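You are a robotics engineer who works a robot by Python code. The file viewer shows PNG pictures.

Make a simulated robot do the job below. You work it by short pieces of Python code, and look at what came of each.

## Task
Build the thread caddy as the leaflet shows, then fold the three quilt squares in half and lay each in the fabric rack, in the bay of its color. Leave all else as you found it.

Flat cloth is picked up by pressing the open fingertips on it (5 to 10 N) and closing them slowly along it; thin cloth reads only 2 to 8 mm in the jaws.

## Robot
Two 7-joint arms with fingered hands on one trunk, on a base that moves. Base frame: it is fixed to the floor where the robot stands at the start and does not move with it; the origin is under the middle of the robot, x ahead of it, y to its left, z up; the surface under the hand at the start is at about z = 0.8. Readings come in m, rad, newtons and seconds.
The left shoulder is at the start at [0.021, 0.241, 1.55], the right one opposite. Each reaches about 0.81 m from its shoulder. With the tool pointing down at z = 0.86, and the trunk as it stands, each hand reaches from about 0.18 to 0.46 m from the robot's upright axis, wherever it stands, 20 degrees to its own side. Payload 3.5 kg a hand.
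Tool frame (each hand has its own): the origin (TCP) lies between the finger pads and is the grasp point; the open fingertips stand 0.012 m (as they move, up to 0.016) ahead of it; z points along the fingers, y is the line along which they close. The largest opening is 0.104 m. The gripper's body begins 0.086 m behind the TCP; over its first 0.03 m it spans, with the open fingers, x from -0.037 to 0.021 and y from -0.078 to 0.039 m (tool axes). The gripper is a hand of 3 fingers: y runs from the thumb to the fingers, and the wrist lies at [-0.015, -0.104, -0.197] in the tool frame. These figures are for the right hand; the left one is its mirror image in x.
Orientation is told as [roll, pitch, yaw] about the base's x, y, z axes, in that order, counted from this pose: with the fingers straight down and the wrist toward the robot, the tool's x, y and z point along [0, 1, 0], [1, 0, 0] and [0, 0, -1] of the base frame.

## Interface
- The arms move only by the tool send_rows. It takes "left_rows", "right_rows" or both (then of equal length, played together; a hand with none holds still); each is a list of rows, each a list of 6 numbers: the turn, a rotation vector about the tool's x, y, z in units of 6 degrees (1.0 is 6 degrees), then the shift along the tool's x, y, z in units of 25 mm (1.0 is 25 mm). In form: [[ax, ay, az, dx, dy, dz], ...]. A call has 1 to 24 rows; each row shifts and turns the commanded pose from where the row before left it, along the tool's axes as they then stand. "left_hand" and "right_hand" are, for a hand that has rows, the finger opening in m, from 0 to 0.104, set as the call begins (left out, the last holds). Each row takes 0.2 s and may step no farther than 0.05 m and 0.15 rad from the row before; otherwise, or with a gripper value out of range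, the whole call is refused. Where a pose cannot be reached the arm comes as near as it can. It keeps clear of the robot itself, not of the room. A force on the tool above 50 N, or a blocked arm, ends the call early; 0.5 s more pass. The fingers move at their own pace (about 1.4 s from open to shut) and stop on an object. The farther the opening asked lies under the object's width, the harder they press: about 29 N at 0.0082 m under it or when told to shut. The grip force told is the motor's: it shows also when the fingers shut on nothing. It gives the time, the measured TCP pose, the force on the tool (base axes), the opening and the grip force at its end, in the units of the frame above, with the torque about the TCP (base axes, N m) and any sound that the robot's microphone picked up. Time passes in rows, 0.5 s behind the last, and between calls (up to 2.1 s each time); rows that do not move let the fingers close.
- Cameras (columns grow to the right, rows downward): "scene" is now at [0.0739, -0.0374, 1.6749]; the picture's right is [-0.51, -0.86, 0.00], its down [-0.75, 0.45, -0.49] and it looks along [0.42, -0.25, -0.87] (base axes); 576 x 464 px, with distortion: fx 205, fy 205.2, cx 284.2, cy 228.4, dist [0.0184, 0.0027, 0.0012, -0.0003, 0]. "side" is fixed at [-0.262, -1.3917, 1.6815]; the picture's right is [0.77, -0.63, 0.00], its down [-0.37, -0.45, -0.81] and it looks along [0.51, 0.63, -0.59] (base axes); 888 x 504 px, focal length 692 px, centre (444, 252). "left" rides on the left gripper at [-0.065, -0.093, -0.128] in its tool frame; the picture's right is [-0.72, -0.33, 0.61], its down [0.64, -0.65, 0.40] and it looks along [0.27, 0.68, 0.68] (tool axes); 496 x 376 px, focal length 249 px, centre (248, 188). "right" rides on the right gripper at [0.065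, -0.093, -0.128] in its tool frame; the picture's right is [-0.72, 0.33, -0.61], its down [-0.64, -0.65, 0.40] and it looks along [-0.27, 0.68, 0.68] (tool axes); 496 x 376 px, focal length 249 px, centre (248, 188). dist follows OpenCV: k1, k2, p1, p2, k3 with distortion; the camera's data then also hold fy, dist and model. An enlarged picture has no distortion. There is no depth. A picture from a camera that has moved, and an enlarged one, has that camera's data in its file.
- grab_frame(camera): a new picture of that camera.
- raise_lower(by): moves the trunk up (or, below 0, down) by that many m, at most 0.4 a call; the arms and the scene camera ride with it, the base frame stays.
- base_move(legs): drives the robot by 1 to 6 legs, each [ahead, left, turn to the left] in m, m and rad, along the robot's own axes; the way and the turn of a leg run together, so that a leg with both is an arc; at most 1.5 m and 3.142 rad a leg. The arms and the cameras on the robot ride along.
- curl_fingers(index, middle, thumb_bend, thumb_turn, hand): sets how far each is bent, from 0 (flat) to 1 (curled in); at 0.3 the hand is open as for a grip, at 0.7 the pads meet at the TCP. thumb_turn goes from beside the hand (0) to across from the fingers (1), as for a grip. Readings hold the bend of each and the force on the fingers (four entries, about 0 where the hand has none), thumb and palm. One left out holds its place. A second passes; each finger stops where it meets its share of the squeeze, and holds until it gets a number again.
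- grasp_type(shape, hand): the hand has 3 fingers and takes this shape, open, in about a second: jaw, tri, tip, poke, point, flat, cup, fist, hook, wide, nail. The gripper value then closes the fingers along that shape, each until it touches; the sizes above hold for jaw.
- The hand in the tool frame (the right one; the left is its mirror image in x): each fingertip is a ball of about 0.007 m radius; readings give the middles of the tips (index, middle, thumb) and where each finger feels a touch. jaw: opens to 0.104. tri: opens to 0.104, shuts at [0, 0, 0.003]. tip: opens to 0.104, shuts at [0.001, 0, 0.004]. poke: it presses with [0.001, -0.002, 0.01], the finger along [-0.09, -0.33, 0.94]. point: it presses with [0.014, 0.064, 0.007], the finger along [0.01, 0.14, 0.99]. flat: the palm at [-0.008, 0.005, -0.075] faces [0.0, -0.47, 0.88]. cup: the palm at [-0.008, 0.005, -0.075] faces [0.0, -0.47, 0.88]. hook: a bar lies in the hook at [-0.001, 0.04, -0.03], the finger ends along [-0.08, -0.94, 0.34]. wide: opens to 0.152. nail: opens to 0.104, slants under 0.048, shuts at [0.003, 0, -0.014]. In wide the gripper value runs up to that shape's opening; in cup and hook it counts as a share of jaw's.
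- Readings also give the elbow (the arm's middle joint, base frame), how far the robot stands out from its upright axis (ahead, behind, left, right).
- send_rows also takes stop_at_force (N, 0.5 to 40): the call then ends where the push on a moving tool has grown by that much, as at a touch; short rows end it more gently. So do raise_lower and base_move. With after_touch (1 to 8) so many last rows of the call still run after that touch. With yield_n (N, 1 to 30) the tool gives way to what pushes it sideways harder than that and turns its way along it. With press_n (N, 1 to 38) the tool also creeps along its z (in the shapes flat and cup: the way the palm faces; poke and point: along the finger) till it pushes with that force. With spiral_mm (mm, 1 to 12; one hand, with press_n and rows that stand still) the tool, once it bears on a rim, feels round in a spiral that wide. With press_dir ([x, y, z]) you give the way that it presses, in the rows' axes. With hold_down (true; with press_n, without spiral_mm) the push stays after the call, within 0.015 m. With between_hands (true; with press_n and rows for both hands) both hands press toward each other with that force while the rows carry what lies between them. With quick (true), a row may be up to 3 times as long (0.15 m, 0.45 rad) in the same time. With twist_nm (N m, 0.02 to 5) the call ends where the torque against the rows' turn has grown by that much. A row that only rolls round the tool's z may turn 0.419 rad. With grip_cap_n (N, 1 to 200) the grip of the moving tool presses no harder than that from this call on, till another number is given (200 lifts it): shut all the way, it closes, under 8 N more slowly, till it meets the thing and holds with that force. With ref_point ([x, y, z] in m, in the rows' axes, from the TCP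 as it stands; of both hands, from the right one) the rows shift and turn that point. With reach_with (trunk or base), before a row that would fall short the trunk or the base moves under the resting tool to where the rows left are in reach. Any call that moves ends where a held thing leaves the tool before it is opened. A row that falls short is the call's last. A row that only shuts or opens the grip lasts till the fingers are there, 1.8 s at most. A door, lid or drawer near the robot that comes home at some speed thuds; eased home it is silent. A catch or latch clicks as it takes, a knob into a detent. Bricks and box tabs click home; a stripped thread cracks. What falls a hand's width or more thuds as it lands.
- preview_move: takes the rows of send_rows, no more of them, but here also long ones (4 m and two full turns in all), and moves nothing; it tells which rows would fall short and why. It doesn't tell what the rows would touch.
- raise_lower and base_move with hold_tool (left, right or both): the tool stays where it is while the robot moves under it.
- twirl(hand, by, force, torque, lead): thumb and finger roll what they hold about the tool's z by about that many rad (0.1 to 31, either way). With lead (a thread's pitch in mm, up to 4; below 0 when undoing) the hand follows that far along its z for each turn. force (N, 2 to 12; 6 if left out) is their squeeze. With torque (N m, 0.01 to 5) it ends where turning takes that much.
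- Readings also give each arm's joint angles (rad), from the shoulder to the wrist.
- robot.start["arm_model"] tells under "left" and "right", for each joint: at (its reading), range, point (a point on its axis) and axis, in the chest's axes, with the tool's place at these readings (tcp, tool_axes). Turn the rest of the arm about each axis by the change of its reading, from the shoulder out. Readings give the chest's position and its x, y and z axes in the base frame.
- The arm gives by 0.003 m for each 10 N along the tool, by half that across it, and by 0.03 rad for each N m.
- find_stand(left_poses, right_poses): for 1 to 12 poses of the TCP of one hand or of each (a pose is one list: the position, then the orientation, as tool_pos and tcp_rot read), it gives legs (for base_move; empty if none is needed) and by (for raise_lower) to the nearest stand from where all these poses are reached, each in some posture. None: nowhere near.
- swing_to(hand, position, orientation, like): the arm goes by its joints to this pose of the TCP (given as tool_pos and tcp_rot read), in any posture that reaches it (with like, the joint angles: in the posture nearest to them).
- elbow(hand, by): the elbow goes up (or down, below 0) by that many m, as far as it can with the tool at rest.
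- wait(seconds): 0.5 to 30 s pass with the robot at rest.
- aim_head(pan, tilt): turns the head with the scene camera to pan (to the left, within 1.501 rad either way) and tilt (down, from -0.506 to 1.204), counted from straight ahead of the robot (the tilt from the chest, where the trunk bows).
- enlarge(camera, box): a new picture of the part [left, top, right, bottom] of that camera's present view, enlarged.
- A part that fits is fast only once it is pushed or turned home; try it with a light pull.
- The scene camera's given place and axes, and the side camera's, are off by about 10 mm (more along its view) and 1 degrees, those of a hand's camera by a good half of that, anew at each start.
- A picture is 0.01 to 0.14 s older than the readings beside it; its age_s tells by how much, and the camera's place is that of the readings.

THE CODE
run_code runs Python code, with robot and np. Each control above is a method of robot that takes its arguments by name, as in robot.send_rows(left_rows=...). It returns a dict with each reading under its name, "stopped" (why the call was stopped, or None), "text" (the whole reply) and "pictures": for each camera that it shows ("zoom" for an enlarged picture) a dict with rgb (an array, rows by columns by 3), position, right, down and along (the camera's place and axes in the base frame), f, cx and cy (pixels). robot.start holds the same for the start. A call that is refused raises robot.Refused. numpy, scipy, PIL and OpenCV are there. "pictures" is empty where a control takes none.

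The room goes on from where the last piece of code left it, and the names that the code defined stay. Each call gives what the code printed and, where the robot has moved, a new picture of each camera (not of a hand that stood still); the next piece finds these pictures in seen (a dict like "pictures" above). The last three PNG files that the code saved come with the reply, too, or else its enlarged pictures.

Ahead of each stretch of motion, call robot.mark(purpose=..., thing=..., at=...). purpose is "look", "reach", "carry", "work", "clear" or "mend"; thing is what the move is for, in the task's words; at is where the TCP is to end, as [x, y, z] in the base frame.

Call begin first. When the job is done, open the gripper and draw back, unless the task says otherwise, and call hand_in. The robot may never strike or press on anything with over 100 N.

Request:
begin()

```text
The code runs in /workdir/runs/start0.
clock: 0.0
left_tool_pos: [0.279, -0.0516, 1.0417]
left_tcp_rot: [-0.001, 0.0, -0.001]
left_force: [0.5, 0.3, -0.4]
left_moment: [0.04, -0.01, 0.01]
left_opening: 0.1034
left_gripper_force: 0.1
left_shape: jaw
left_bend: [0.3, 0.3, 0.3, 0.97]
left_finger forces: [0.0, 0.0, 0.0, 0.0, 0.0, 0.0]
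left_fingertips: [[-0.0062, 0.058, 0.0031], [0.0105, 0.0584, 0.0038], [0.0003, -0.0587, 0.0021]]
left_joint angles: [0.017, -0.023, -1.066, 1.613, -0.571, -1.333, 1.117]
left_elbow: [0.0404, 0.2102, 1.2465]
right_tool_pos: [0.1331, -0.5773, 1.0285]
right_tcp_rot: [0.0, -0.001, -0.002]
right_force: [0.0, 0.1, -0.5]
right_moment: [0.0, 0.02, 0.01]
right_opening: 0.1033
right_gripper_force: 0.1
right_shape: jaw
right_bend: [0.3, 0.3, 0.3, 0.97]
right_finger forces: [0.0, 0.0, 0.0, 0.0, 0.1, 0.0]
right_fingertips: [[0.0059, 0.0584, 0.0026], [-0.0109, 0.0596, 0.0039], [0.0, -0.0594, 0.002]]
right_joint angles: [-0.599, 0.374, 0.883, 1.414, 1.314, -0.986, -1.171]
right_elbow: [-0.1193, -0.3718, 1.3164]
trunk travel left (down, up): [-0.644, 0.11]
robot x, y, heading: [-0.0015, 0.0033, -0.003]
stands out: [0.355, 0.24, 0.303, 0.642]
chest position: [0.0013, 0.0008, 1.5494]
chest axes: [[1.0, 0.0, -0.0026], [0.0, 1.0, 0.0], [0.0026, 0.0, 1.0]]
head pan, tilt: [-0.539, 1.063]
at 0 s; pictures: scene, right, left, side
```

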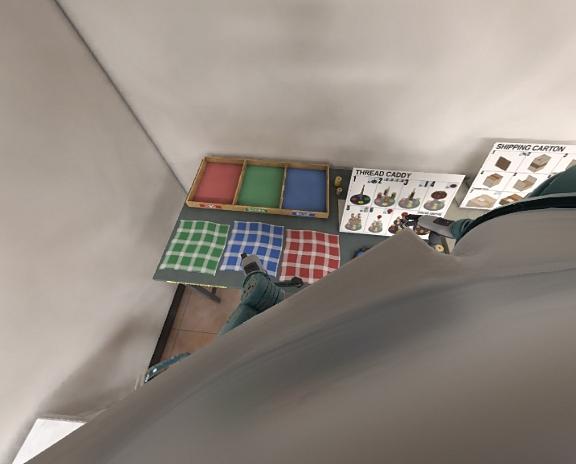

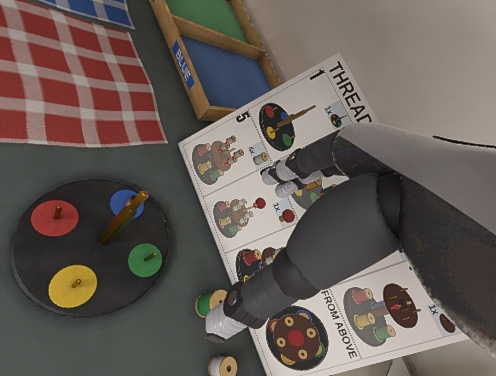

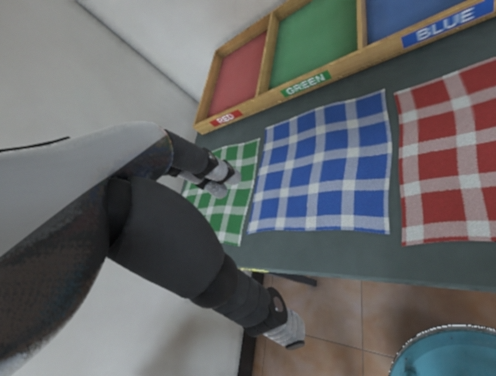

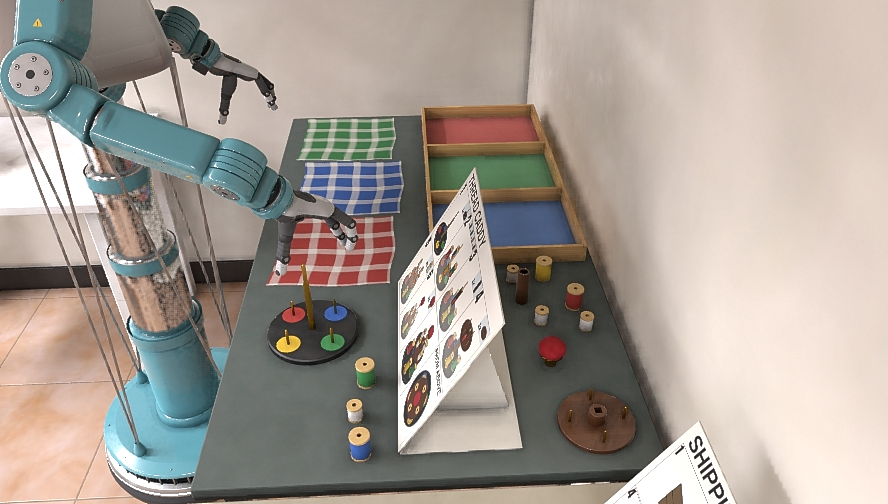

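```python
from PIL import Image
import json
def save(pic,name,scale=1):
    im=Image.fromarray(pic['rgb'])
    if scale!=1: im=im.resize((int(im.width*scale),int(im.height*scale)),Image.LANCZOS)
    im.save(name)
for k,v in robot.start.items():
    if k not in('pictures',): print(k, v if k!='text' else '')
for k,v in robot.start['pictures'].items():
    print(k,{a:b for a,b in v.items() if a!='rgb'})
r=robot.enlarge(camera='scene',box=[335,160,470,245])
print(r['text']); print({a:b for a,b in r['pictures']['zoom'].items() if a!='rgb'}, r['pictures']['zoom']['rgb'].shape)
save(r['pictures']['zoom'],'a.png')
r=robot.enlarge(camera='right',box=[170,60,430,376])
save(r['pictures']['zoom'],'b.png')
r=robot.enlarge(camera='side',box=[490,235,660,465])
save(r['pictures']['zoom'],'c.png')
```

```text
stopped None
text 
clock 0.0
left_tool_pos [0.279, -0.0516, 1.0417]
left_tcp_rot [-0.001, 0.0, -0.001]
left_force [0.5, 0.3, -0.4]
left_moment [0.04, -0.01, 0.01]
left_opening 0.1034
left_gripper_force 0.1
left_shape jaw
left_bend [0.3, 0.3, 0.3, 0.97]
left_finger forces [0.0, 0.0, 0.0, 0.0, 0.0, 0.0]
left_fingertips [[-0.0062, 0.058, 0.0031], [0.0105, 0.0584, 0.0038], [0.0003, -0.0587, 0.0021]]
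left_joint angles [0.017, -0.023, -1.066, 1.613, -0.571, -1.333, 1.117]
left_elbow [0.0404, 0.2102, 1.2465]
right_tool_pos [0.1331, -0.5773, 1.0285]
right_tcp_rot [0.0, -0.001, -0.002]
right_force [0.0, 0.1, -0.5]
right_moment [0.0, 0.02, 0.01]
right_opening 0.1033
right_gripper_force 0.1
right_shape jaw
right_bend [0.3, 0.3, 0.3, 0.97]
right_finger forces [0.0, 0.0, 0.0, 0.0, 0.1, 0.0]
right_fingertips [[0.0059, 0.0584, 0.0026], [-0.0109, 0.0596, 0.0039], [0.0, -0.0594, 0.002]]
right_joint angles [-0.599, 0.374, 0.883, 1.414, 1.314, -0.986, -1.171]
right_elbow [-0.1193, -0.3718, 1.3164]
trunk travel left (down, up) [-0.644, 0.11]
robot x, y, heading [-0.0015, 0.0033, -0.003]
stands out [0.355, 0.24, 0.303, 0.642]
chest position [0.0013, 0.0008, 1.5494]
chest axes [[1.0, 0.0, -0.0026], [0.0, 1.0, 0.0], [0.0026, 0.0, 1.0]]
head pan, tilt [-0.539, 1.063]
arm_model {'left': {'at': [0.0171, -0.02286, -1.06587, 1.61268, -0.57107, -1.33326, 1.11614], 'range': [[-1.15192, 2.96706], [-0.40143, 2.56563], [-2.56563, 2.56563], [0.03491, 2.51327], [-2.86234, 2.86234], [-2.00713, 2.00713], [-3.00197, 3.00197]], 'point': [[0.02, 0.1735, 0.0], [0.02, 0.2405, 0.0], [0.0215, 0.2384, -0.0904], [0.0391, 0.2085, -0.3007], [0.0831, 0.129, -0.3231], [0.1744, -0.0364, -0.3098], [0.2076, -0.0363, -0.3536]], 'axis': [[0.0, -1.0, 0.0], [0.9999, 0.0, 0.0172], [-0.0171, 0.0229, 0.9996], [-0.8752, -0.4837, -0.0039], [-0.4823, 0.8732, -0.0702], [-0.7161, -0.4391, -0.5425], [-0.6038, 0.0, 0.7971]], 'slides': [False, False, False, False, False, False, False], 'tcp': [0.2793, -0.0514, -0.5068], 'tool_axes': [[0.0, 1.0, 0.0], [1.0, 0.0, 0.0025], [0.0025, 0.0, -1.0]]}, 'right': {'at': [-0.59917, 0.3728, 0.88349, 1.41319, 1.31336, -0.98576, -1.17164], 'range': [[-1.15192, 2.96706], [-0.40143, 2.56563], [-2.56563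, 2.56563], [0.03491, 2.51327], [-2.86234, 2.86234], [-2.00713, 2.00713], [-3.00197, 3.00197]], 'point': [[0.02, -0.1735, 0.0], [0.02, -0.2405, 0.0], [-0.0275, -0.2735, -0.0696], [-0.1188, -0.3711, -0.2356], [-0.084, -0.4466, -0.2786], [0.028, -0.592, -0.3249], [0.0612, -0.592, -0.3687]], 'axis': [[0.0, -1.0, 0.0], [-0.8258, 0.0, 0.5639], [-0.5252, -0.3642, -0.7691], [-0.508, -0.5908, 0.6268], [0.5918, -0.7681, -0.2444], [-0.7346, -0.389, -0.556], [0.6036, -0.0002, -0.7973]], 'slides': [False, False, False, False, False, False, False], 'tcp': [0.1329, -0.577, -0.5219], 'tool_axes': [[-0.0002, 1.0, -0.0004], [1.0, 0.0002, 0.0022], [0.0022, -0.0004, -1.0]]}}
scene {'position': array([ 0.0739, -0.0374,  1.6749]), 'right': array([-0.5129, -0.8585,  0.    ]), 'down': array([-0.7499,  0.448 , -0.4867]), 'along': array([ 0.4179, -0.2496, -0.8735]), 'f': 205.0, 'cx': 284.2, 'cy': 228.4, 'fy': 205.2, 'dist': array([ 0.0184,  0.0027,  0.0012, -0.0003,  0.    ]), 'model': 'radial', 'age_s': 0.021}
right {'position': array([ 0.0406, -0.5115,  1.1546]), 'right': array([ 0.3262, -0.7185,  0.6143]), 'down': array([-0.6533, -0.641 , -0.4028]), 'along': array([ 0.6833, -0.2699, -0.6784]), 'f': 249.2, 'cx': 248.0, 'cy': 188.0, 'age_s': 0.049}
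left {'position': array([ 0.1873, -0.1165,  1.1721]), 'right': array([-0.3265, -0.7184, -0.6141]), 'down': array([-0.6528,  0.6413, -0.4032]), 'along': array([ 0.6835,  0.2693, -0.6784]), 'f': 249.2, 'cx': 248.0, 'cy': 188.0, 'age_s': 0.023}
side {'position': array([-0.262 , -1.3917,  1.6815]), 'right': array([ 0.7733, -0.634 ,  0.    ]), 'down': array([-0.3723, -0.4542, -0.8094]), 'along': array([ 0.5131,  0.6259, -0.5873]), 'f': 692.4, 'cx': 444.0, 'cy': 252.0, 'age_s': 0.035}
4.35 times; it has an f, cx and cy of its own
{'position': array([ 0.0739, -0.0374,  1.6749]), 'right': array([-0.5129, -0.8585,  0.    ]), 'down': array([-0.7499,  0.448 , -0.4867]), 'along': array([ 0.4179, -0.2496, -0.8735]), 'f': 892.6, 'cx': -221.0, 'cy': 342.8, 'age_s': 0.021} (461, 576, 3)
at 0 s; pictures: a.png, b.png, c.png
```

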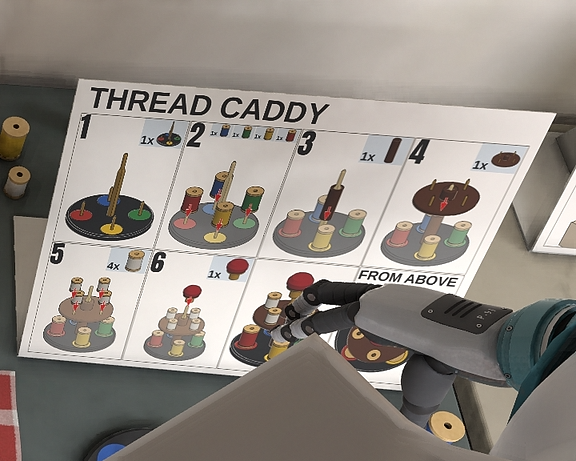

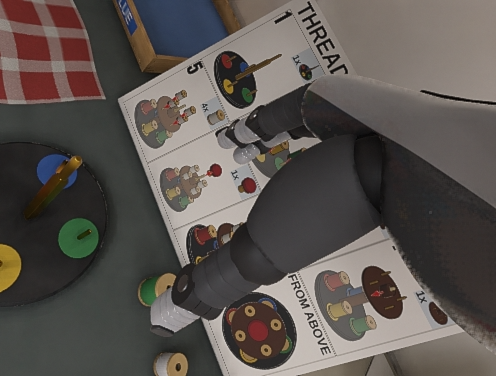

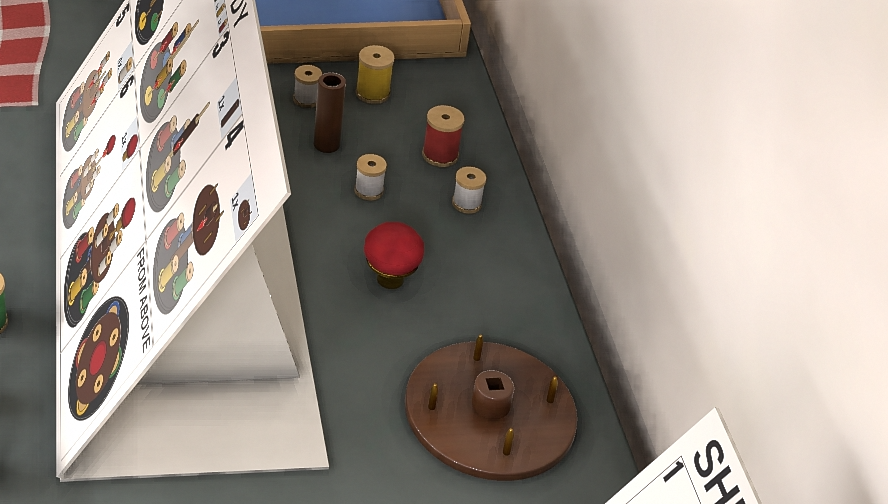

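```python
def zoom(cam,box,name=None,scale=1):
    r=robot.enlarge(camera=cam,box=[int(b) for b in box])
    p=r['pictures']['zoom']
    if name: save(p,name,scale)
    return p
z1=zoom('scene',[342,174,412,222],'a.png',2)
z2=zoom('scene',[400,178,468,226],'b.png',2)
z3=zoom('scene',[336,202,412,244],'c.png',2)
```

```text
at 0 s; pictures: a.png, b.png, c.png
```

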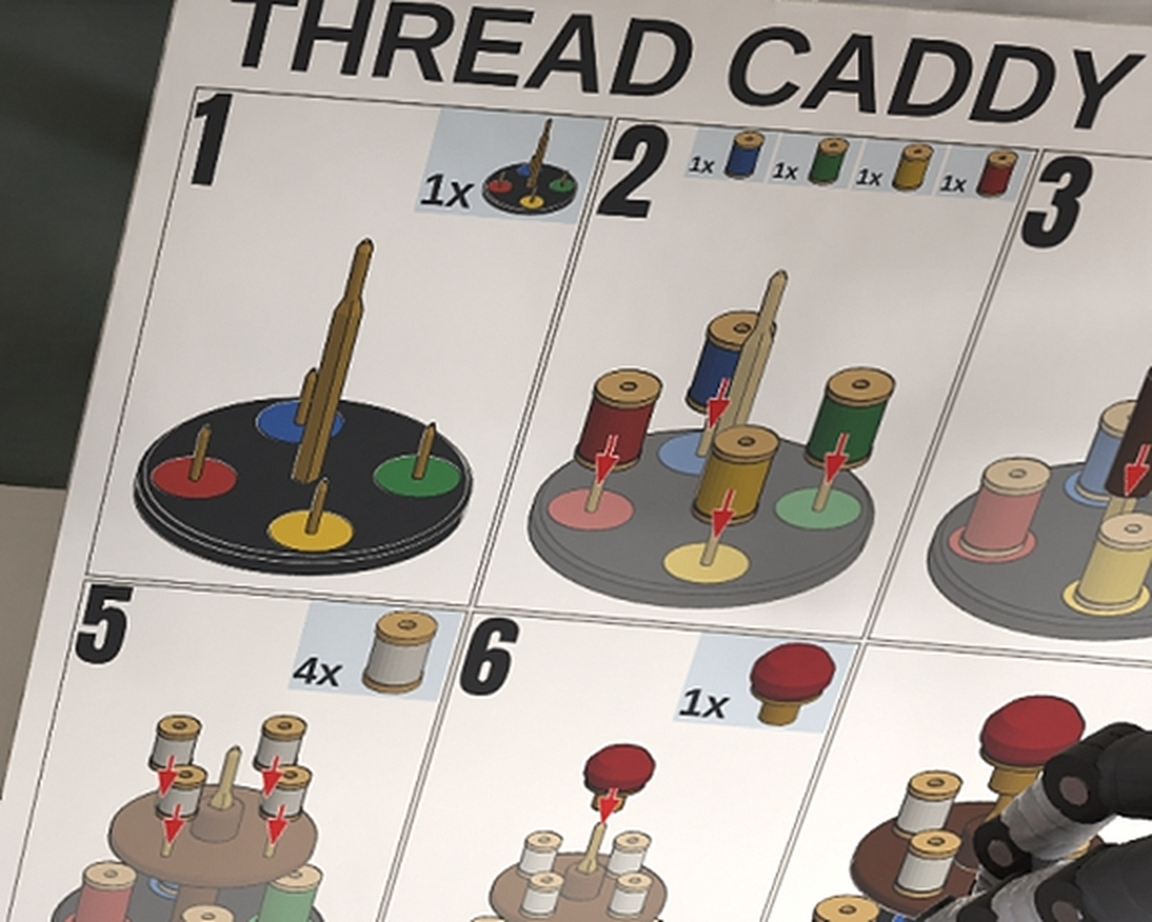

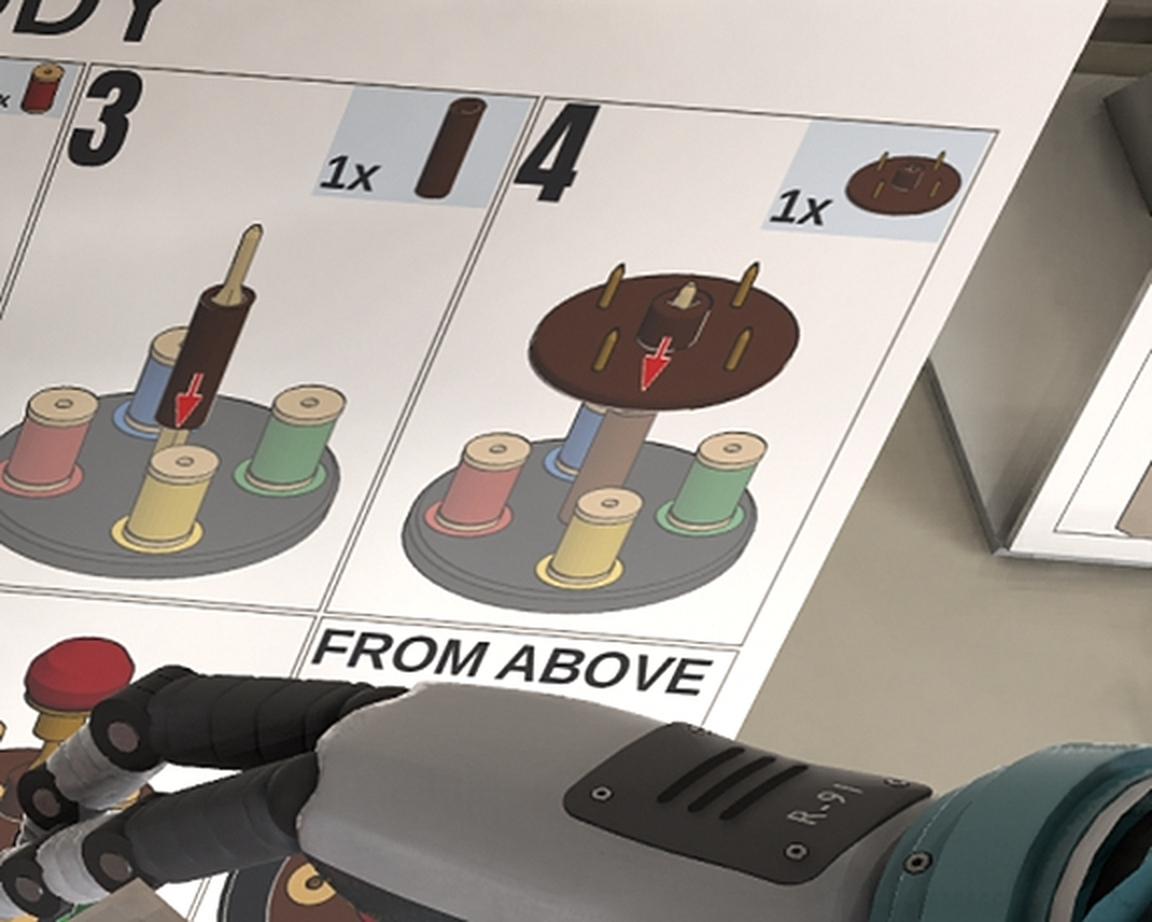

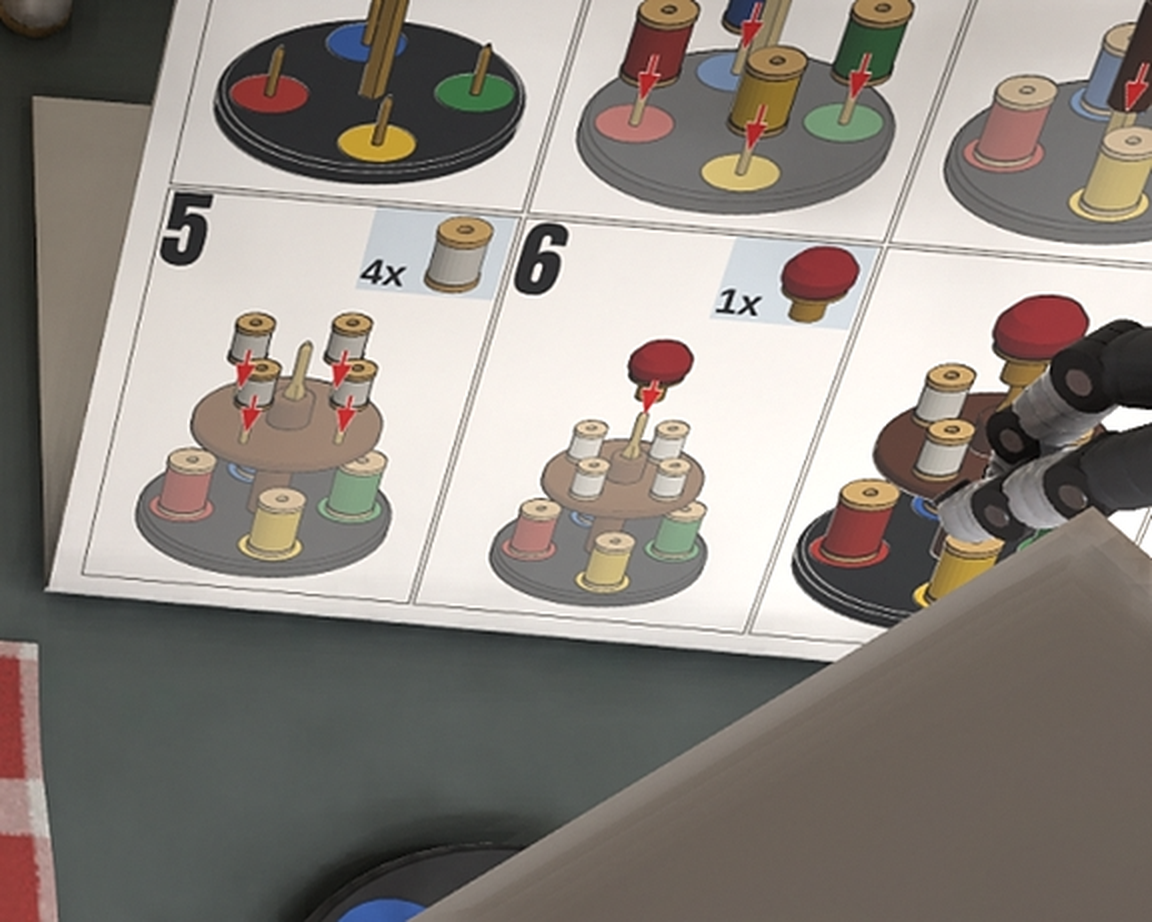

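```python
z1=zoom('right',[255,295,345,376],'a.png',2)
z2=zoom('right',[330,265,465,365],'b.png',2)
z3=zoom('right',[180,95,320,250],'c.png',2)
```

```text
at 0 s; pictures: a.png, b.png, c.png
```

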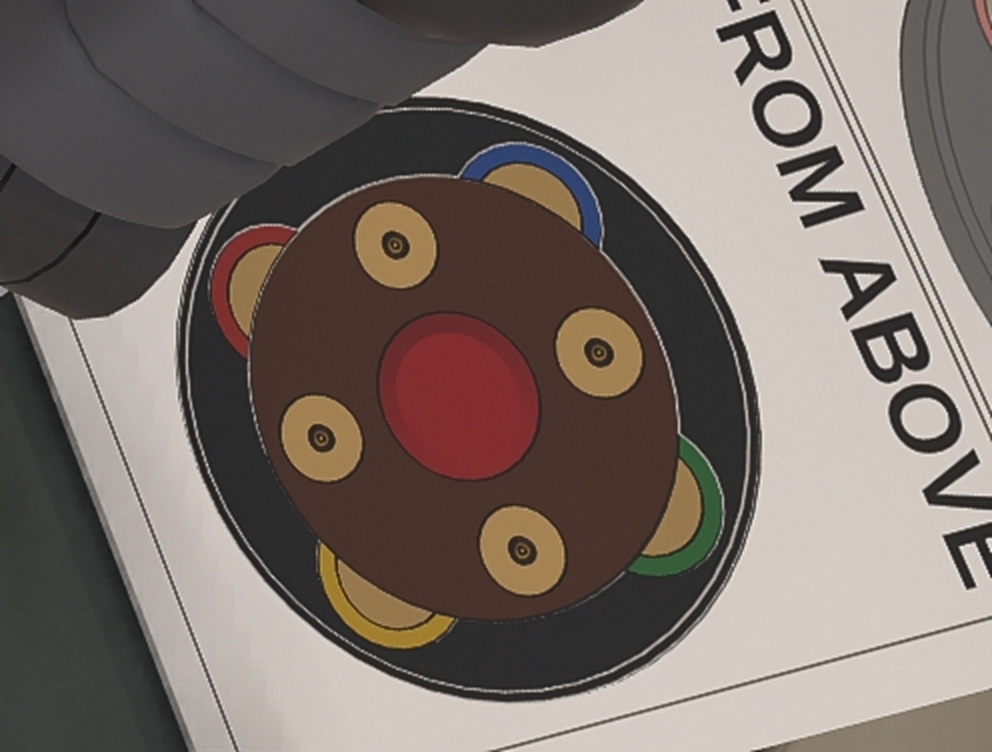

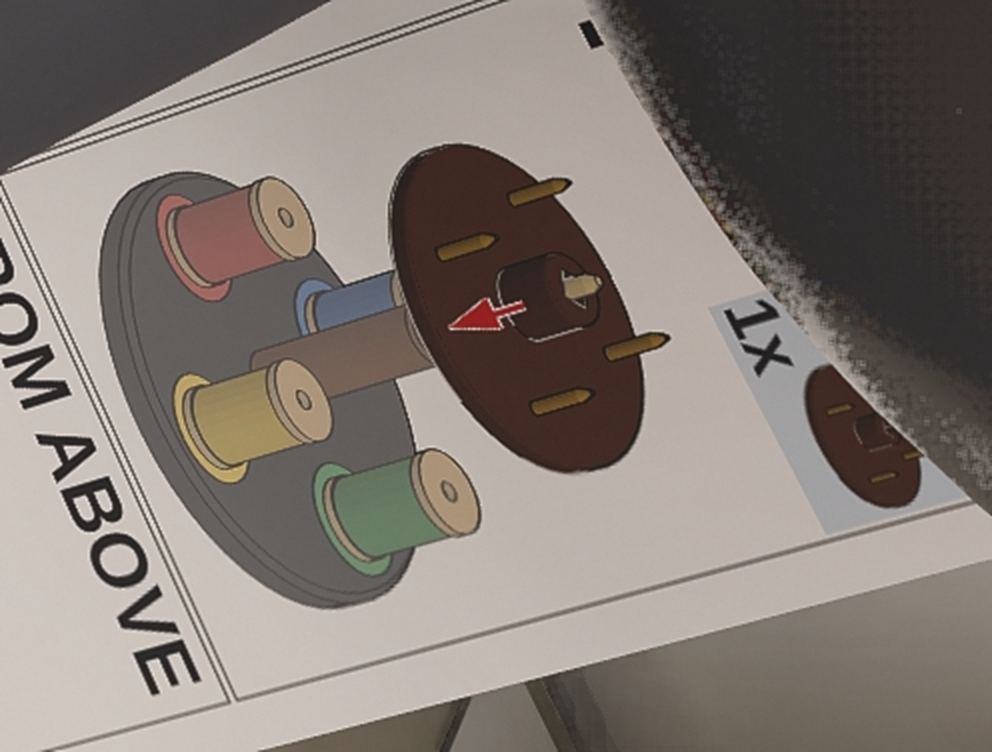

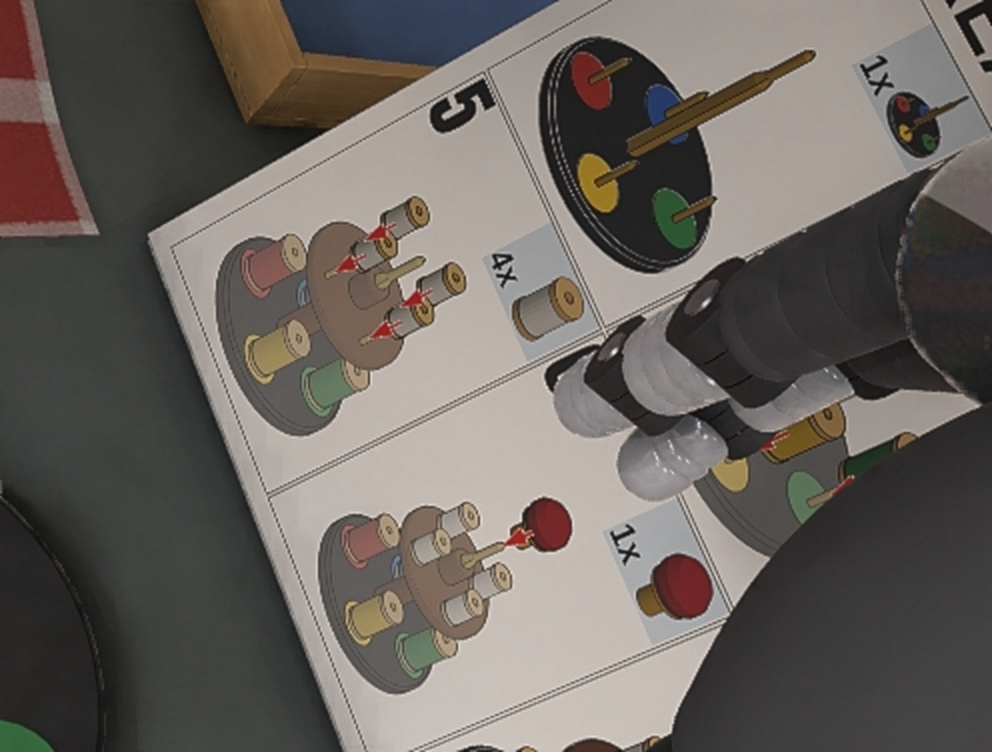

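```python
import cv2
from scipy.spatial.transform import Rotation as Rot
np.set_printoptions(precision=4,suppress=True,linewidth=150)
def ray(p,u,v):
    x=(u-p['cx'])/p['f']; y=(v-p['cy'])/p.get('fy',p['f'])
    if 'dist' in p and p['dist'] is not None:
        K=np.array([[p['f'],0,p['cx']],[0,p.get('fy',p['f']),p['cy']],[0,0,1]])
        x,y=cv2.undistortPoints(np.array([[[u,v]]],float),K,np.array(p['dist']))[0,0]
    d=np.array(p['along'])+x*np.array(p['right'])+y*np.array(p['down'])
    return np.array(p['position']),d/np.linalg.norm(d)
def onz(p,u,v,z=0.8):
    o,d=ray(p,u,v); return o+d*(z-o[2])/d[2]
def proj(p,X):
    d=np.array(X)-p['position']; 
    x=d@p['right']/(d@p['along']); y=d@p['down']/(d@p['along'])
    if 'dist' in p and p['dist'] is not None:
        k1,k2,p1,p2,k3=p['dist']; r2=x*x+y*y; s=1+k1*r2+k2*r2*r2+k3*r2**3
        x,y=x*s+2*p1*x*y+p2*(r2+2*x*x), y*s+p1*(r2+2*y*y)+2*p2*x*y
    return np.array([p['cx']+p['f']*x,p['cy']+p.get('fy',p['f'])*y])
def tri(*obs):
    A=np.zeros((3,3));b=np.zeros(3);rs=[]
    for p,u,v in obs:
        o,d=ray(p,u,v);M=np.eye(3)-np.outer(d,d);A+=M;b+=M@o;rs.append((o,M))
    X=np.linalg.solve(A,b)
    return X,[float(np.linalg.norm(M@(X-o))) for o,M in rs]
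P0=robot.start['pictures']
S=P0['side']
for n,(u,v) in dict(t_nl=(293,118),t_nr=(193,486),t_fr=(668,468),rack_nl=(425,130),rack_nr=(434,265),rack_fr=(585,260),base=(312,330),g=(365,385),w=(354,420),b=(359,456),leaf_a=(399,454),leaf_b=(521,448),leaf_c=(398,285),tray=(597,421),cush=(551,364),sleeve=(521,301),y=(543,278),r=(574,305),w1=(512,280),w2=(541,322),w3=(586,329),
 gc1=(307,118),gc2=(394,117),gc3=(396,158),gc4=(298,160),bc1=(305,163),bc2=(401,162),bc3=(400,212),rc2=(394,217),rc3=(391,282),rc4=(267,285)).items():
    print(n,onz(S,u,v))
print(tri((S,304,265),(P0['right'],145,192)))
print(tri((S,391,282),(P0['right'],167,143)))
print(tri((S,391,282),(P0['right'],167,143),(P0['scene'],339,236)))
zs1=zoom('side',[255,255,400,375],'a.png',1)
zs2=zoom('right',[0,170,185,330],'b.png',2)
zs3=zoom('scene',[145,140,365,300],'c.png',2)
```

```text
t_nl [0.5905 0.3524 0.8   ]
t_nr [-0.1525 -0.6726  0.8   ]
t_fr [ 0.4173 -1.0987  0.8   ]
rack_nl [0.8431 0.0422 0.8   ]
rack_nr [ 0.4621 -0.475   0.8   ]
rack_fr [ 0.7224 -0.6655  0.8   ]
base [ 0.1586 -0.488   0.8   ]
g [ 0.1574 -0.6666  0.8   ]
w [ 0.1005 -0.7189  0.8   ]
b [ 0.0673 -0.7833  0.8   ]
leaf_a [ 0.1172 -0.8194  0.8   ]
leaf_b [ 0.2711 -0.9309  0.8   ]
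leaf_c [ 0.3633 -0.4813  0.8   ]
tray [ 0.4041 -0.9706  0.8   ]
cush [ 0.4405 -0.8339  0.8   ]
sleeve [ 0.5213 -0.6761  0.8   ]
y [ 0.6081 -0.6522  0.8   ]
r [ 0.5931 -0.7507  0.8   ]
w1 [ 0.554  -0.6165  0.8   ]
w2 [ 0.5071 -0.7446  0.8   ]
w3 [ 0.5583 -0.8121  0.8   ]
gc1 [0.6225 0.3261 0.8   ]
gc2 [0.8255 0.1686 0.8   ]
gc3 [ 0.6797 -0.041   0.8   ]
gc4 [0.4721 0.1148 0.8   ]
bc1 [0.478  0.0886 0.8   ]
bc2 [ 0.6769 -0.0673  0.8   ]
bc3 [ 0.5297 -0.2625  0.8   ]
rc2 [ 0.5061 -0.271   0.8   ]
rc3 [ 0.3581 -0.4643  0.8   ]
rc4 [ 0.1573 -0.3124  0.8   ]
(array([ 0.1507, -0.5081,  0.9665]), [0.0020206715524108488, 0.0020206715524109437])
(array([ 0.3467, -0.4763,  0.8076]), [0.004980352589016081, 0.004980352589016175])
(array([ 0.3299, -0.4832,  0.8194]), [0.013558423442876012, 0.004717432579944836, 0.012476431566455613])
at 0 s; pictures: a.png, b.png, c.png
```

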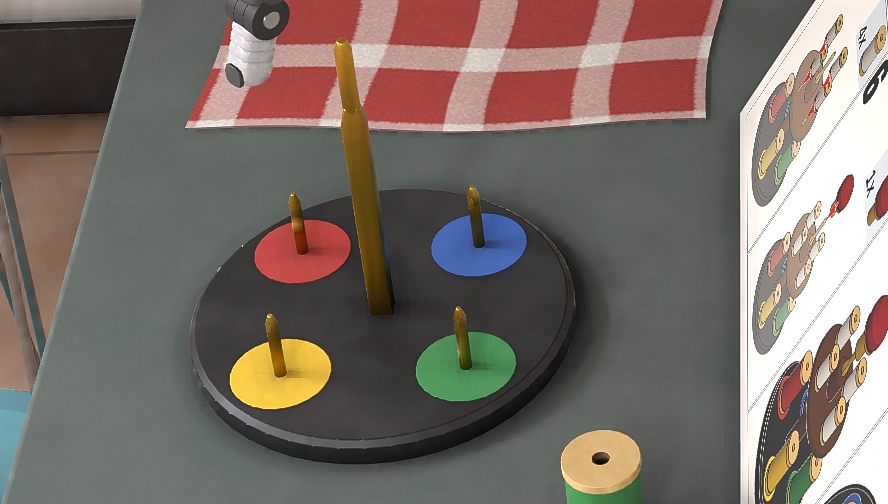

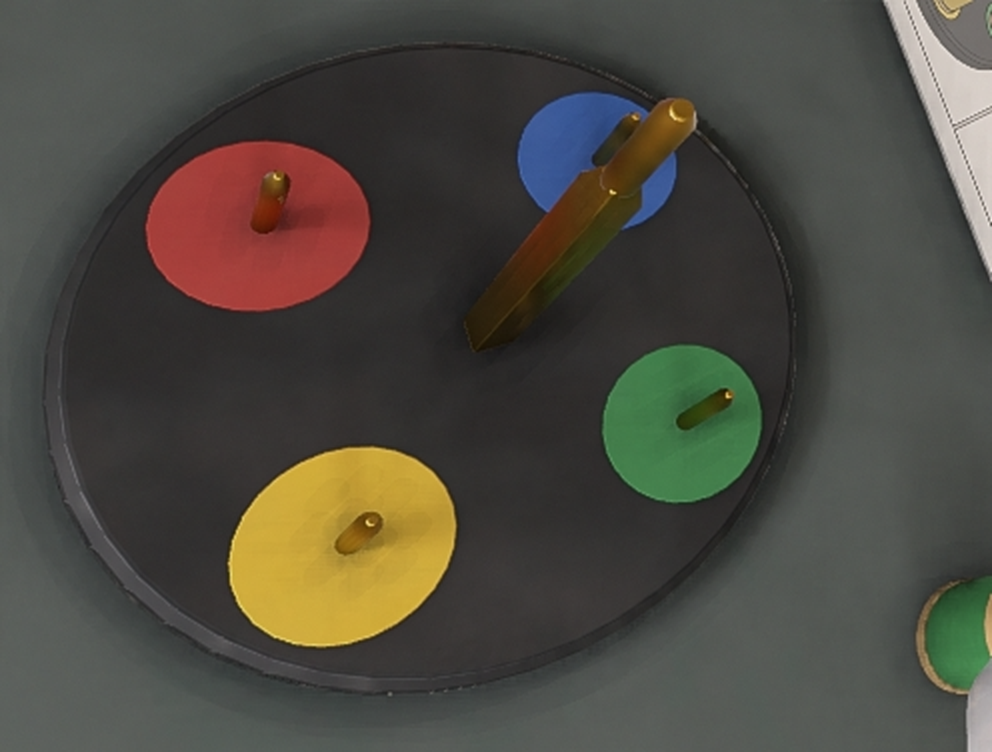

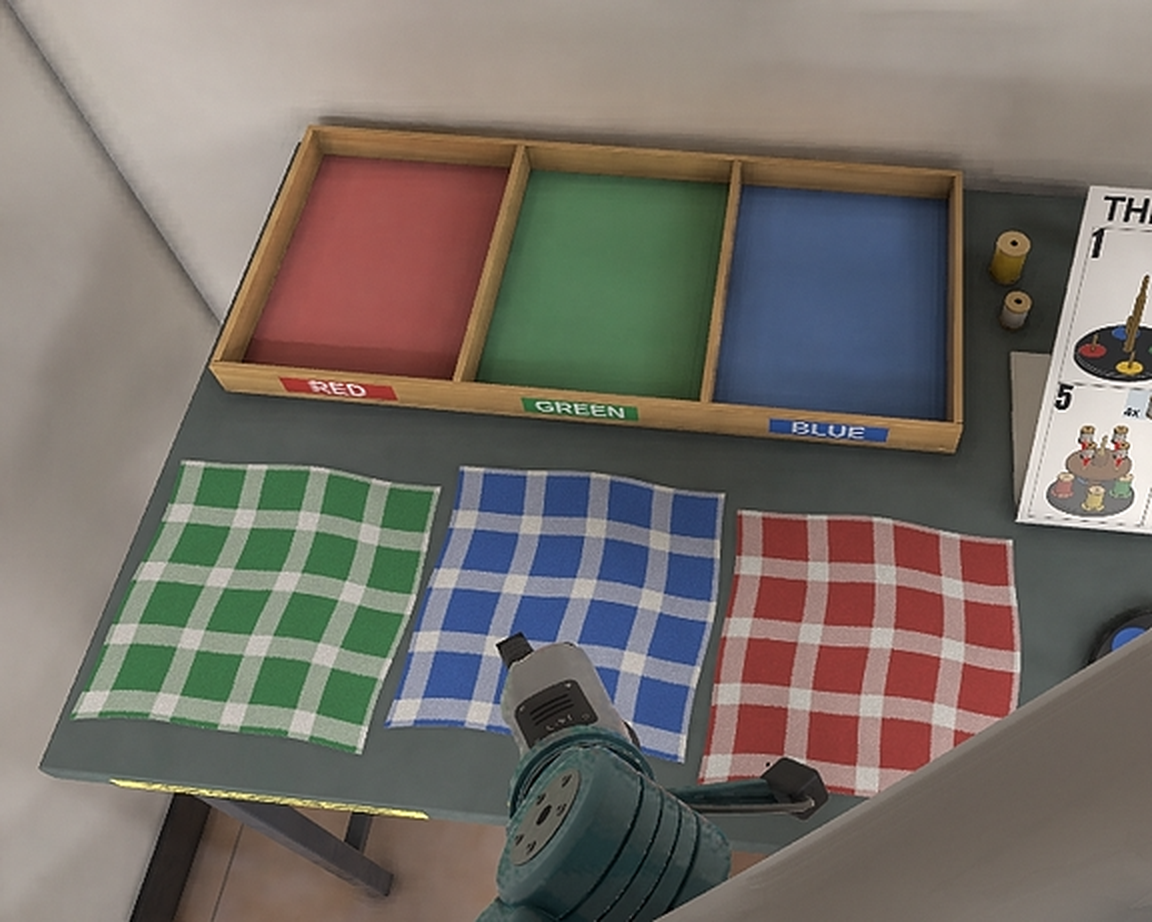

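```python
TH=np.radians(-36.0)
Av=np.array([np.cos(TH),np.sin(TH),0]);Lv=np.array([-np.sin(TH),np.cos(TH),0]);Zv=np.array([0,0,1.])
RT=np.stack([Av,Lv,Zv],1)
def T(X): return RT.T@np.array(X)   # base->table
def B(X): return RT@np.array(X,float)     # table->base
Sc=P0['scene']
for n,o in dict(topL=((S,474,168),(Sc,353,167)),topR=((S,505,322),(Sc,466,175)),botL=((S,398,285),(Sc,339.5,233)),y=((S,543,261),(Sc,338,179.5)),w1=((S,512.5,268),(Sc,338.5,188.5))).items():
    X,e=tri(*o);print(n,T(X),e)
print(T(tri((S,474,168),(P0['right'],340,52))[0]))
for n,t in dict(tray=(0.898,-0.548,0.83),cush=(0.847,-0.416,0.84),w3=(0.929,-0.329,0.82),y=(0.875,-0.17,0.83),base=(0.415,-0.3,0.85)).items():
    for yaw in (0,-45,-90,45):
        try:
            r=robot.find_stand(right_poses=[list(B(t))+[0,0,TH+np.radians(yaw)]])
            print(n,yaw,r['text'] if isinstance(r,dict) else r)
        except Exception as e: print(n,yaw,'ERR',e)
```

```text
topL [ 0.72   -0.2046  1.079 ] [0.003110202368007485, 0.0031102023680077443]
topR [ 0.7151 -0.6247  1.0845] [0.009405714561456564, 0.009405714561456424]
botL [ 0.5685 -0.2043  0.8159] [0.010449859432956834, 0.010449859432956806]
y [ 0.86   -0.1995  0.8603] [0.0068547120592489215, 0.006854712059248715]
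w1 [ 0.8022 -0.2027  0.8512] [0.0031060917285752215, 0.0031060917285754305]
[ 0.724  -0.1903  1.0705]
tray 0 legs: [[-0.075, -0.375, 0.0]]
by: -0.4
tray -45 legs: [[-0.075, -0.375, 0.0]]
by: -0.4
tray -90 legs: [[-0.075, -0.375, 0.0], [0.0, 0.0, 0.262]]
by: -0.4
tray 45 legs: [[-0.075, -0.375, 0.0]]
by: -0.4
cush 0 legs: [[0.075, -0.15, 0.0]]
by: -0.4
cush -45 legs: [[0.075, -0.15, 0.0]]
by: -0.4
cush -90 legs: [[0.075, -0.15, 0.0], [0.0, 0.0, 0.262]]
by: -0.4
cush 45 legs: [[-0.075, -0.375, 0.0]]
by: -0.4
w3 0 legs: [[0.0, -0.225, 0.0], [0.0, 0.0, 0.262]]
by: -0.4
w3 -45 legs: [[0.075, -0.15, 0.0], [0.0, 0.0, 0.262]]
by: -0.4
w3 -90 legs: [[0.075, -0.15, 0.0], [0.0, 0.0, 0.262]]
by: -0.4
w3 45 legs: [[-0.075, -0.375, 0.0], [0.0, 0.0, 0.524]]
by: -0.4
y 0 legs: [[0.075, -0.15, 0.0]]
by: -0.4
y -45 legs: [[0.075, -0.15, 0.0]]
by: -0.4
y -90 legs: [[0.075, -0.15, 0.0], [0.0, 0.0, 0.524]]
by: -0.4
y 45 legs: [[0.075, -0.15, 0.0]]
by: -0.4
base 0 legs: []
by: -0.1
base -45 legs: []
by: -0.1
base -90 legs: []
by: -0.1
base 45 legs: []
by: -0.2
at 0 s; pictures: scene, side
```

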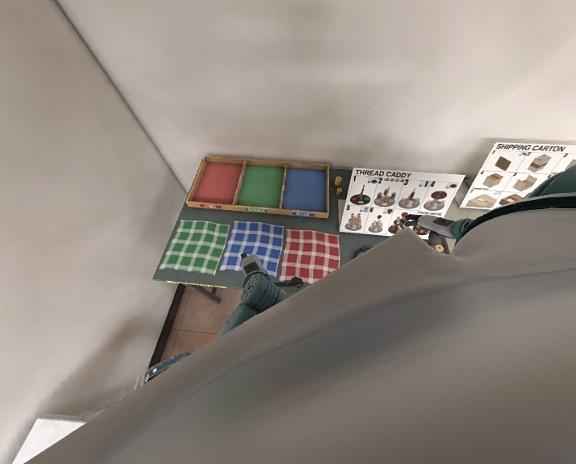

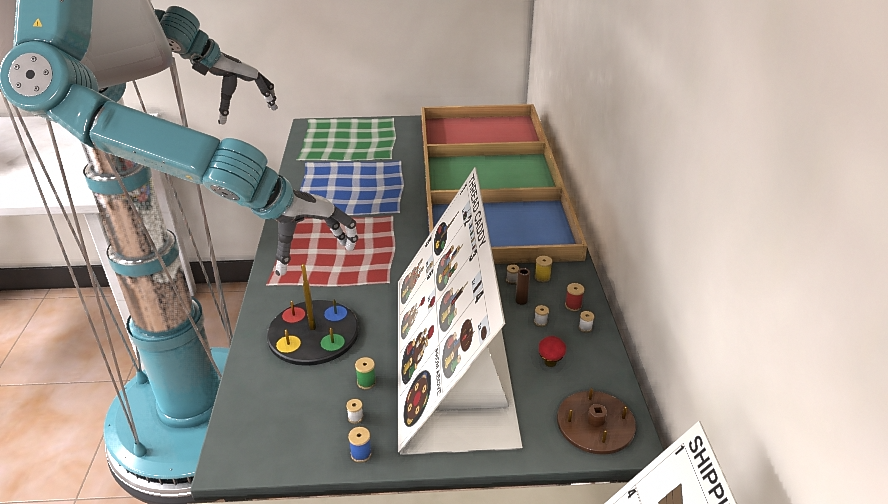

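```python
zsa=zoom('side',[170,120,390,290],'a.png',1.3)
zsb=zoom('side',[140,0,300,130],'b.png',1.3)
zsc=zoom('side',[0,0,420,504],'c.png',1.6)
print(T(tri((S,698,421),(Sc,497,141))[0]),tri((S,698,421),(Sc,497,141))[1])
```

```text
[ 0.9052 -0.8006  1.0922] [0.004780969667637581, 0.004780969667637392]
at 0 s; pictures: a.png, b.png, c.png
```

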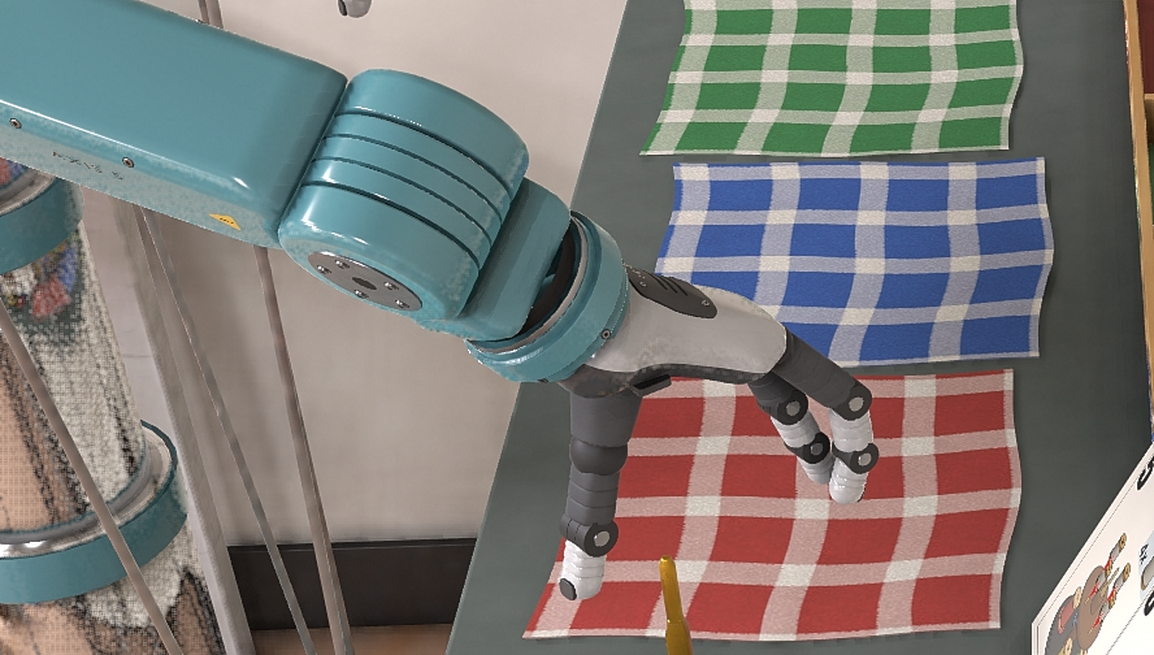

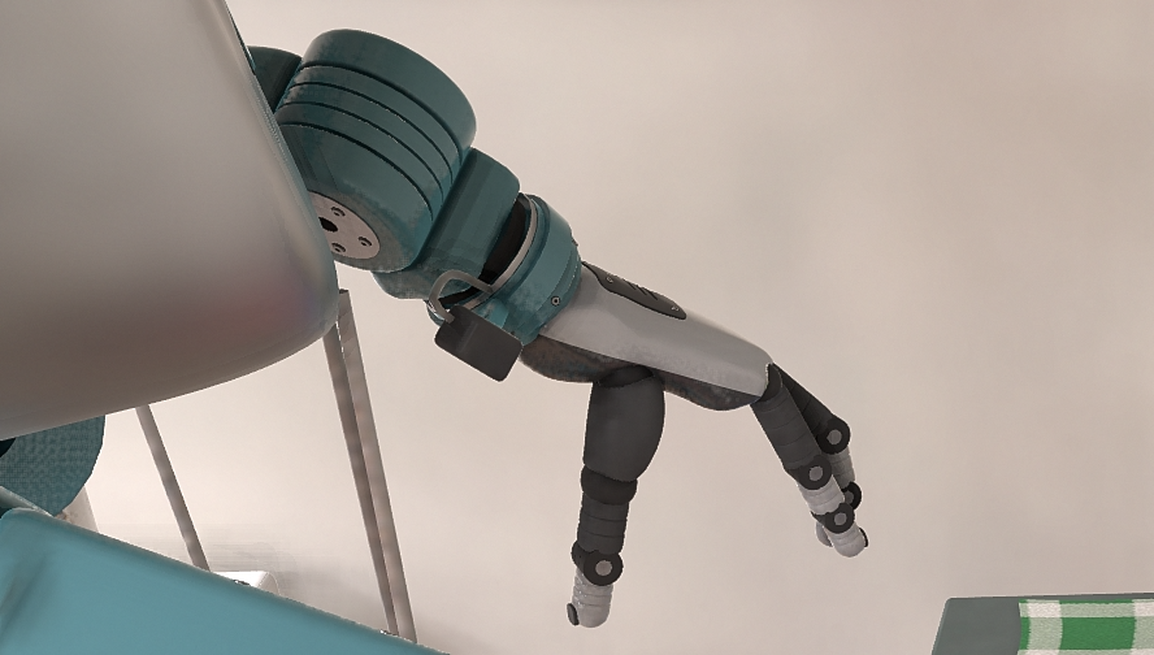

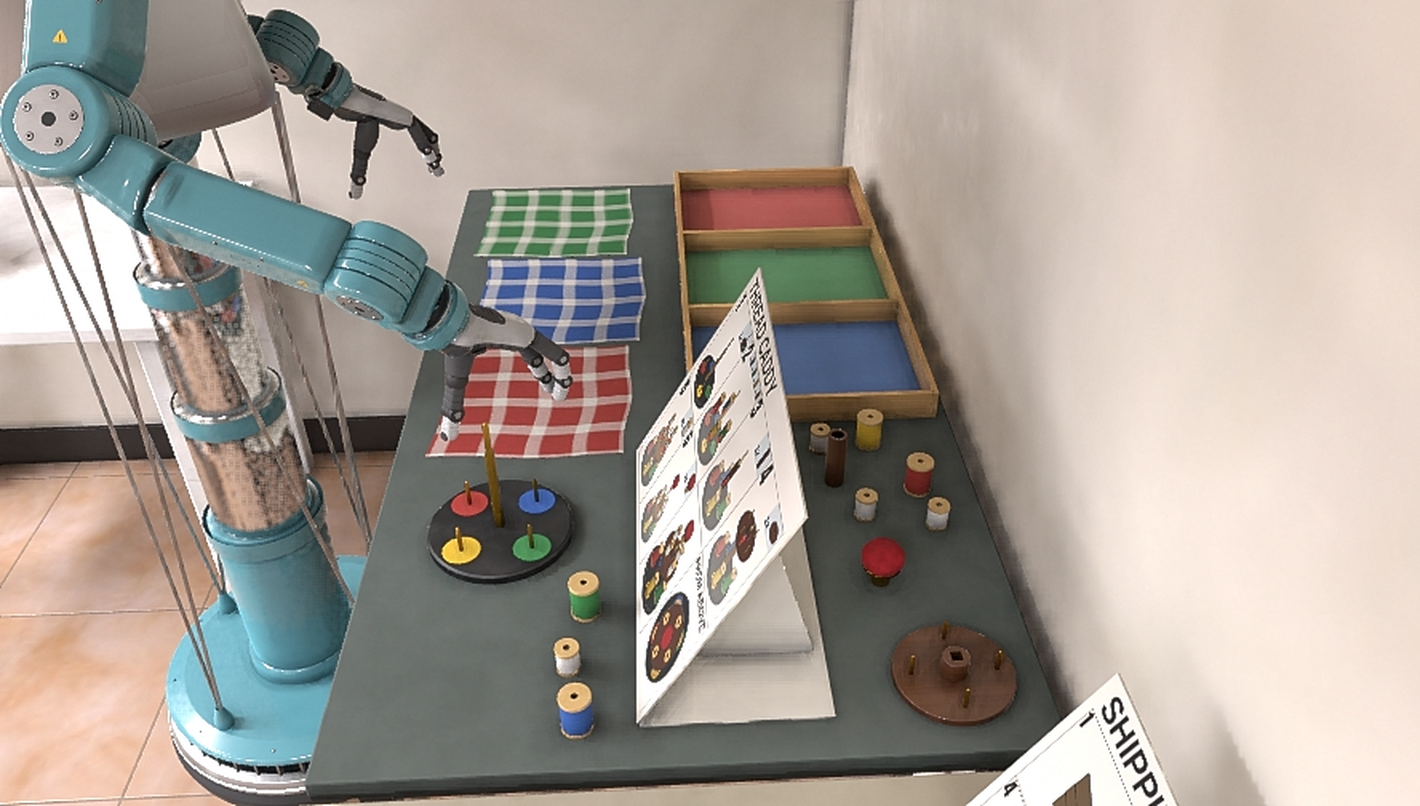

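```python
import time
SIZE=dict(scene=(576,464),side=(888,504),left=(496,376),right=(496,376))
def mosaic(cam,box,k=4):
    W,H=SIZE[cam]; tw,th=int(W/k),int(H/k)
    l,t,r,b=box
    xs=list(np.linspace(l,max(l,r-tw),max(1,int(np.ceil((r-l-tw)/(tw*0.88)))+1)).astype(int))
    ys=list(np.linspace(t,max(t,b-th),max(1,int(np.ceil((b-t-th)/(th*0.88)))+1)).astype(int))
    tiles=[zoom(cam,[x,y,min(W,x+tw),min(H,y+th)]) for y in ys for x in xs]
    f=np.mean([p['f'] for p in tiles])
    x0=min(-p['cx']/p['f'] for p in tiles);x1=max((W-p['cx'])/p['f'] for p in tiles)
    y0=min(-p['cy']/p['f'] for p in tiles);y1=max((H-p['cy'])/p['f'] for p in tiles)
    cx,cy=-x0*f,-y0*f; Wm,Hm=int((x1-x0)*f),int((y1-y0)*f)
    acc=np.zeros((Hm,Wm,3),np.float32);w=np.zeros((Hm,Wm),np.float32)
    for p in tiles:
        s=f/p['f'];M=np.array([[s,0,cx-s*p['cx']],[0,s,cy-s*p['cy']]])
        h_,w_=p['rgb'].shape[:2]
        wt=np.minimum.outer(np.minimum(np.arange(h_)+1,h_-np.arange(h_)),np.minimum(np.arange(w_)+1,w_-np.arange(w_))).astype(np.float32).clip(0,20)
        acc+=cv2.warpAffine(p['rgb'].astype(np.float32)*wt[...,None],M,(Wm,Hm));w+=cv2.warpAffine(wt,M,(Wm,Hm))
    out={k_:tiles[0][k_] for k_ in('position','right','down','along')}
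    out.update(rgb=(acc/np.maximum(w,1e-6)[...,None]).clip(0,255).astype(np.uint8),f=f,cx=cx,cy=cy,cam=cam)
    return out
t0=time.time()
M0={}
M0['side']=mosaic('side',[185,95,680,504],4);print(time.time()-t0)
M0['scene']=mosaic('scene',[140,130,576,300],5);print(time.time()-t0)
M0['right']=mosaic('right',[0,0,496,376],3)
M0['left']=mosaic('left',[170,0,496,376],3);print(time.time()-t0)
for k,v in M0.items(): print(k,v['rgb'].shape,v['f'])
def rect(p,org,ex,ey,w,h,res):
    # image of plane org+ex*x+ey*y
    K=np.array([[p['f'],0,p['cx']],[0,p['f'],p['cy']],[0,0,1]]);R=np.stack([p['right'],p['down'],p['along']])
    Hm=K@R@np.stack([ex*res,ey*res,org-p['position']],1)
    return cv2.warpPerspective(p['rgb'],Hm,(int(w/res),int(h/res)),flags=cv2.INTER_LINEAR|cv2.WARP_INVERSE_MAP),Hm
ims=[rect(M0[k],B([1.02,0.66,0.81]),-Lv,-Av,1.35,0.8,0.001)[0] for k in('side','scene','right','left')]
Image.fromarray(np.vstack(ims[:2])).save('a.png');Image.fromarray(np.vstack(ims[2:])).save('b.png')
save(M0['side'],'c.png',0.8)
```

```text
16.98912763595581
27.3241925239563
48.105159521102905
side (1636, 1979, 3) 2769.5
scene (858, 2151, 3) 1033.97
right (1130, 1491, 3) 749.2
left (1130, 980, 3) 749.2000000000002
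at 0 s; pictures: a.png, b.png, c.png
```

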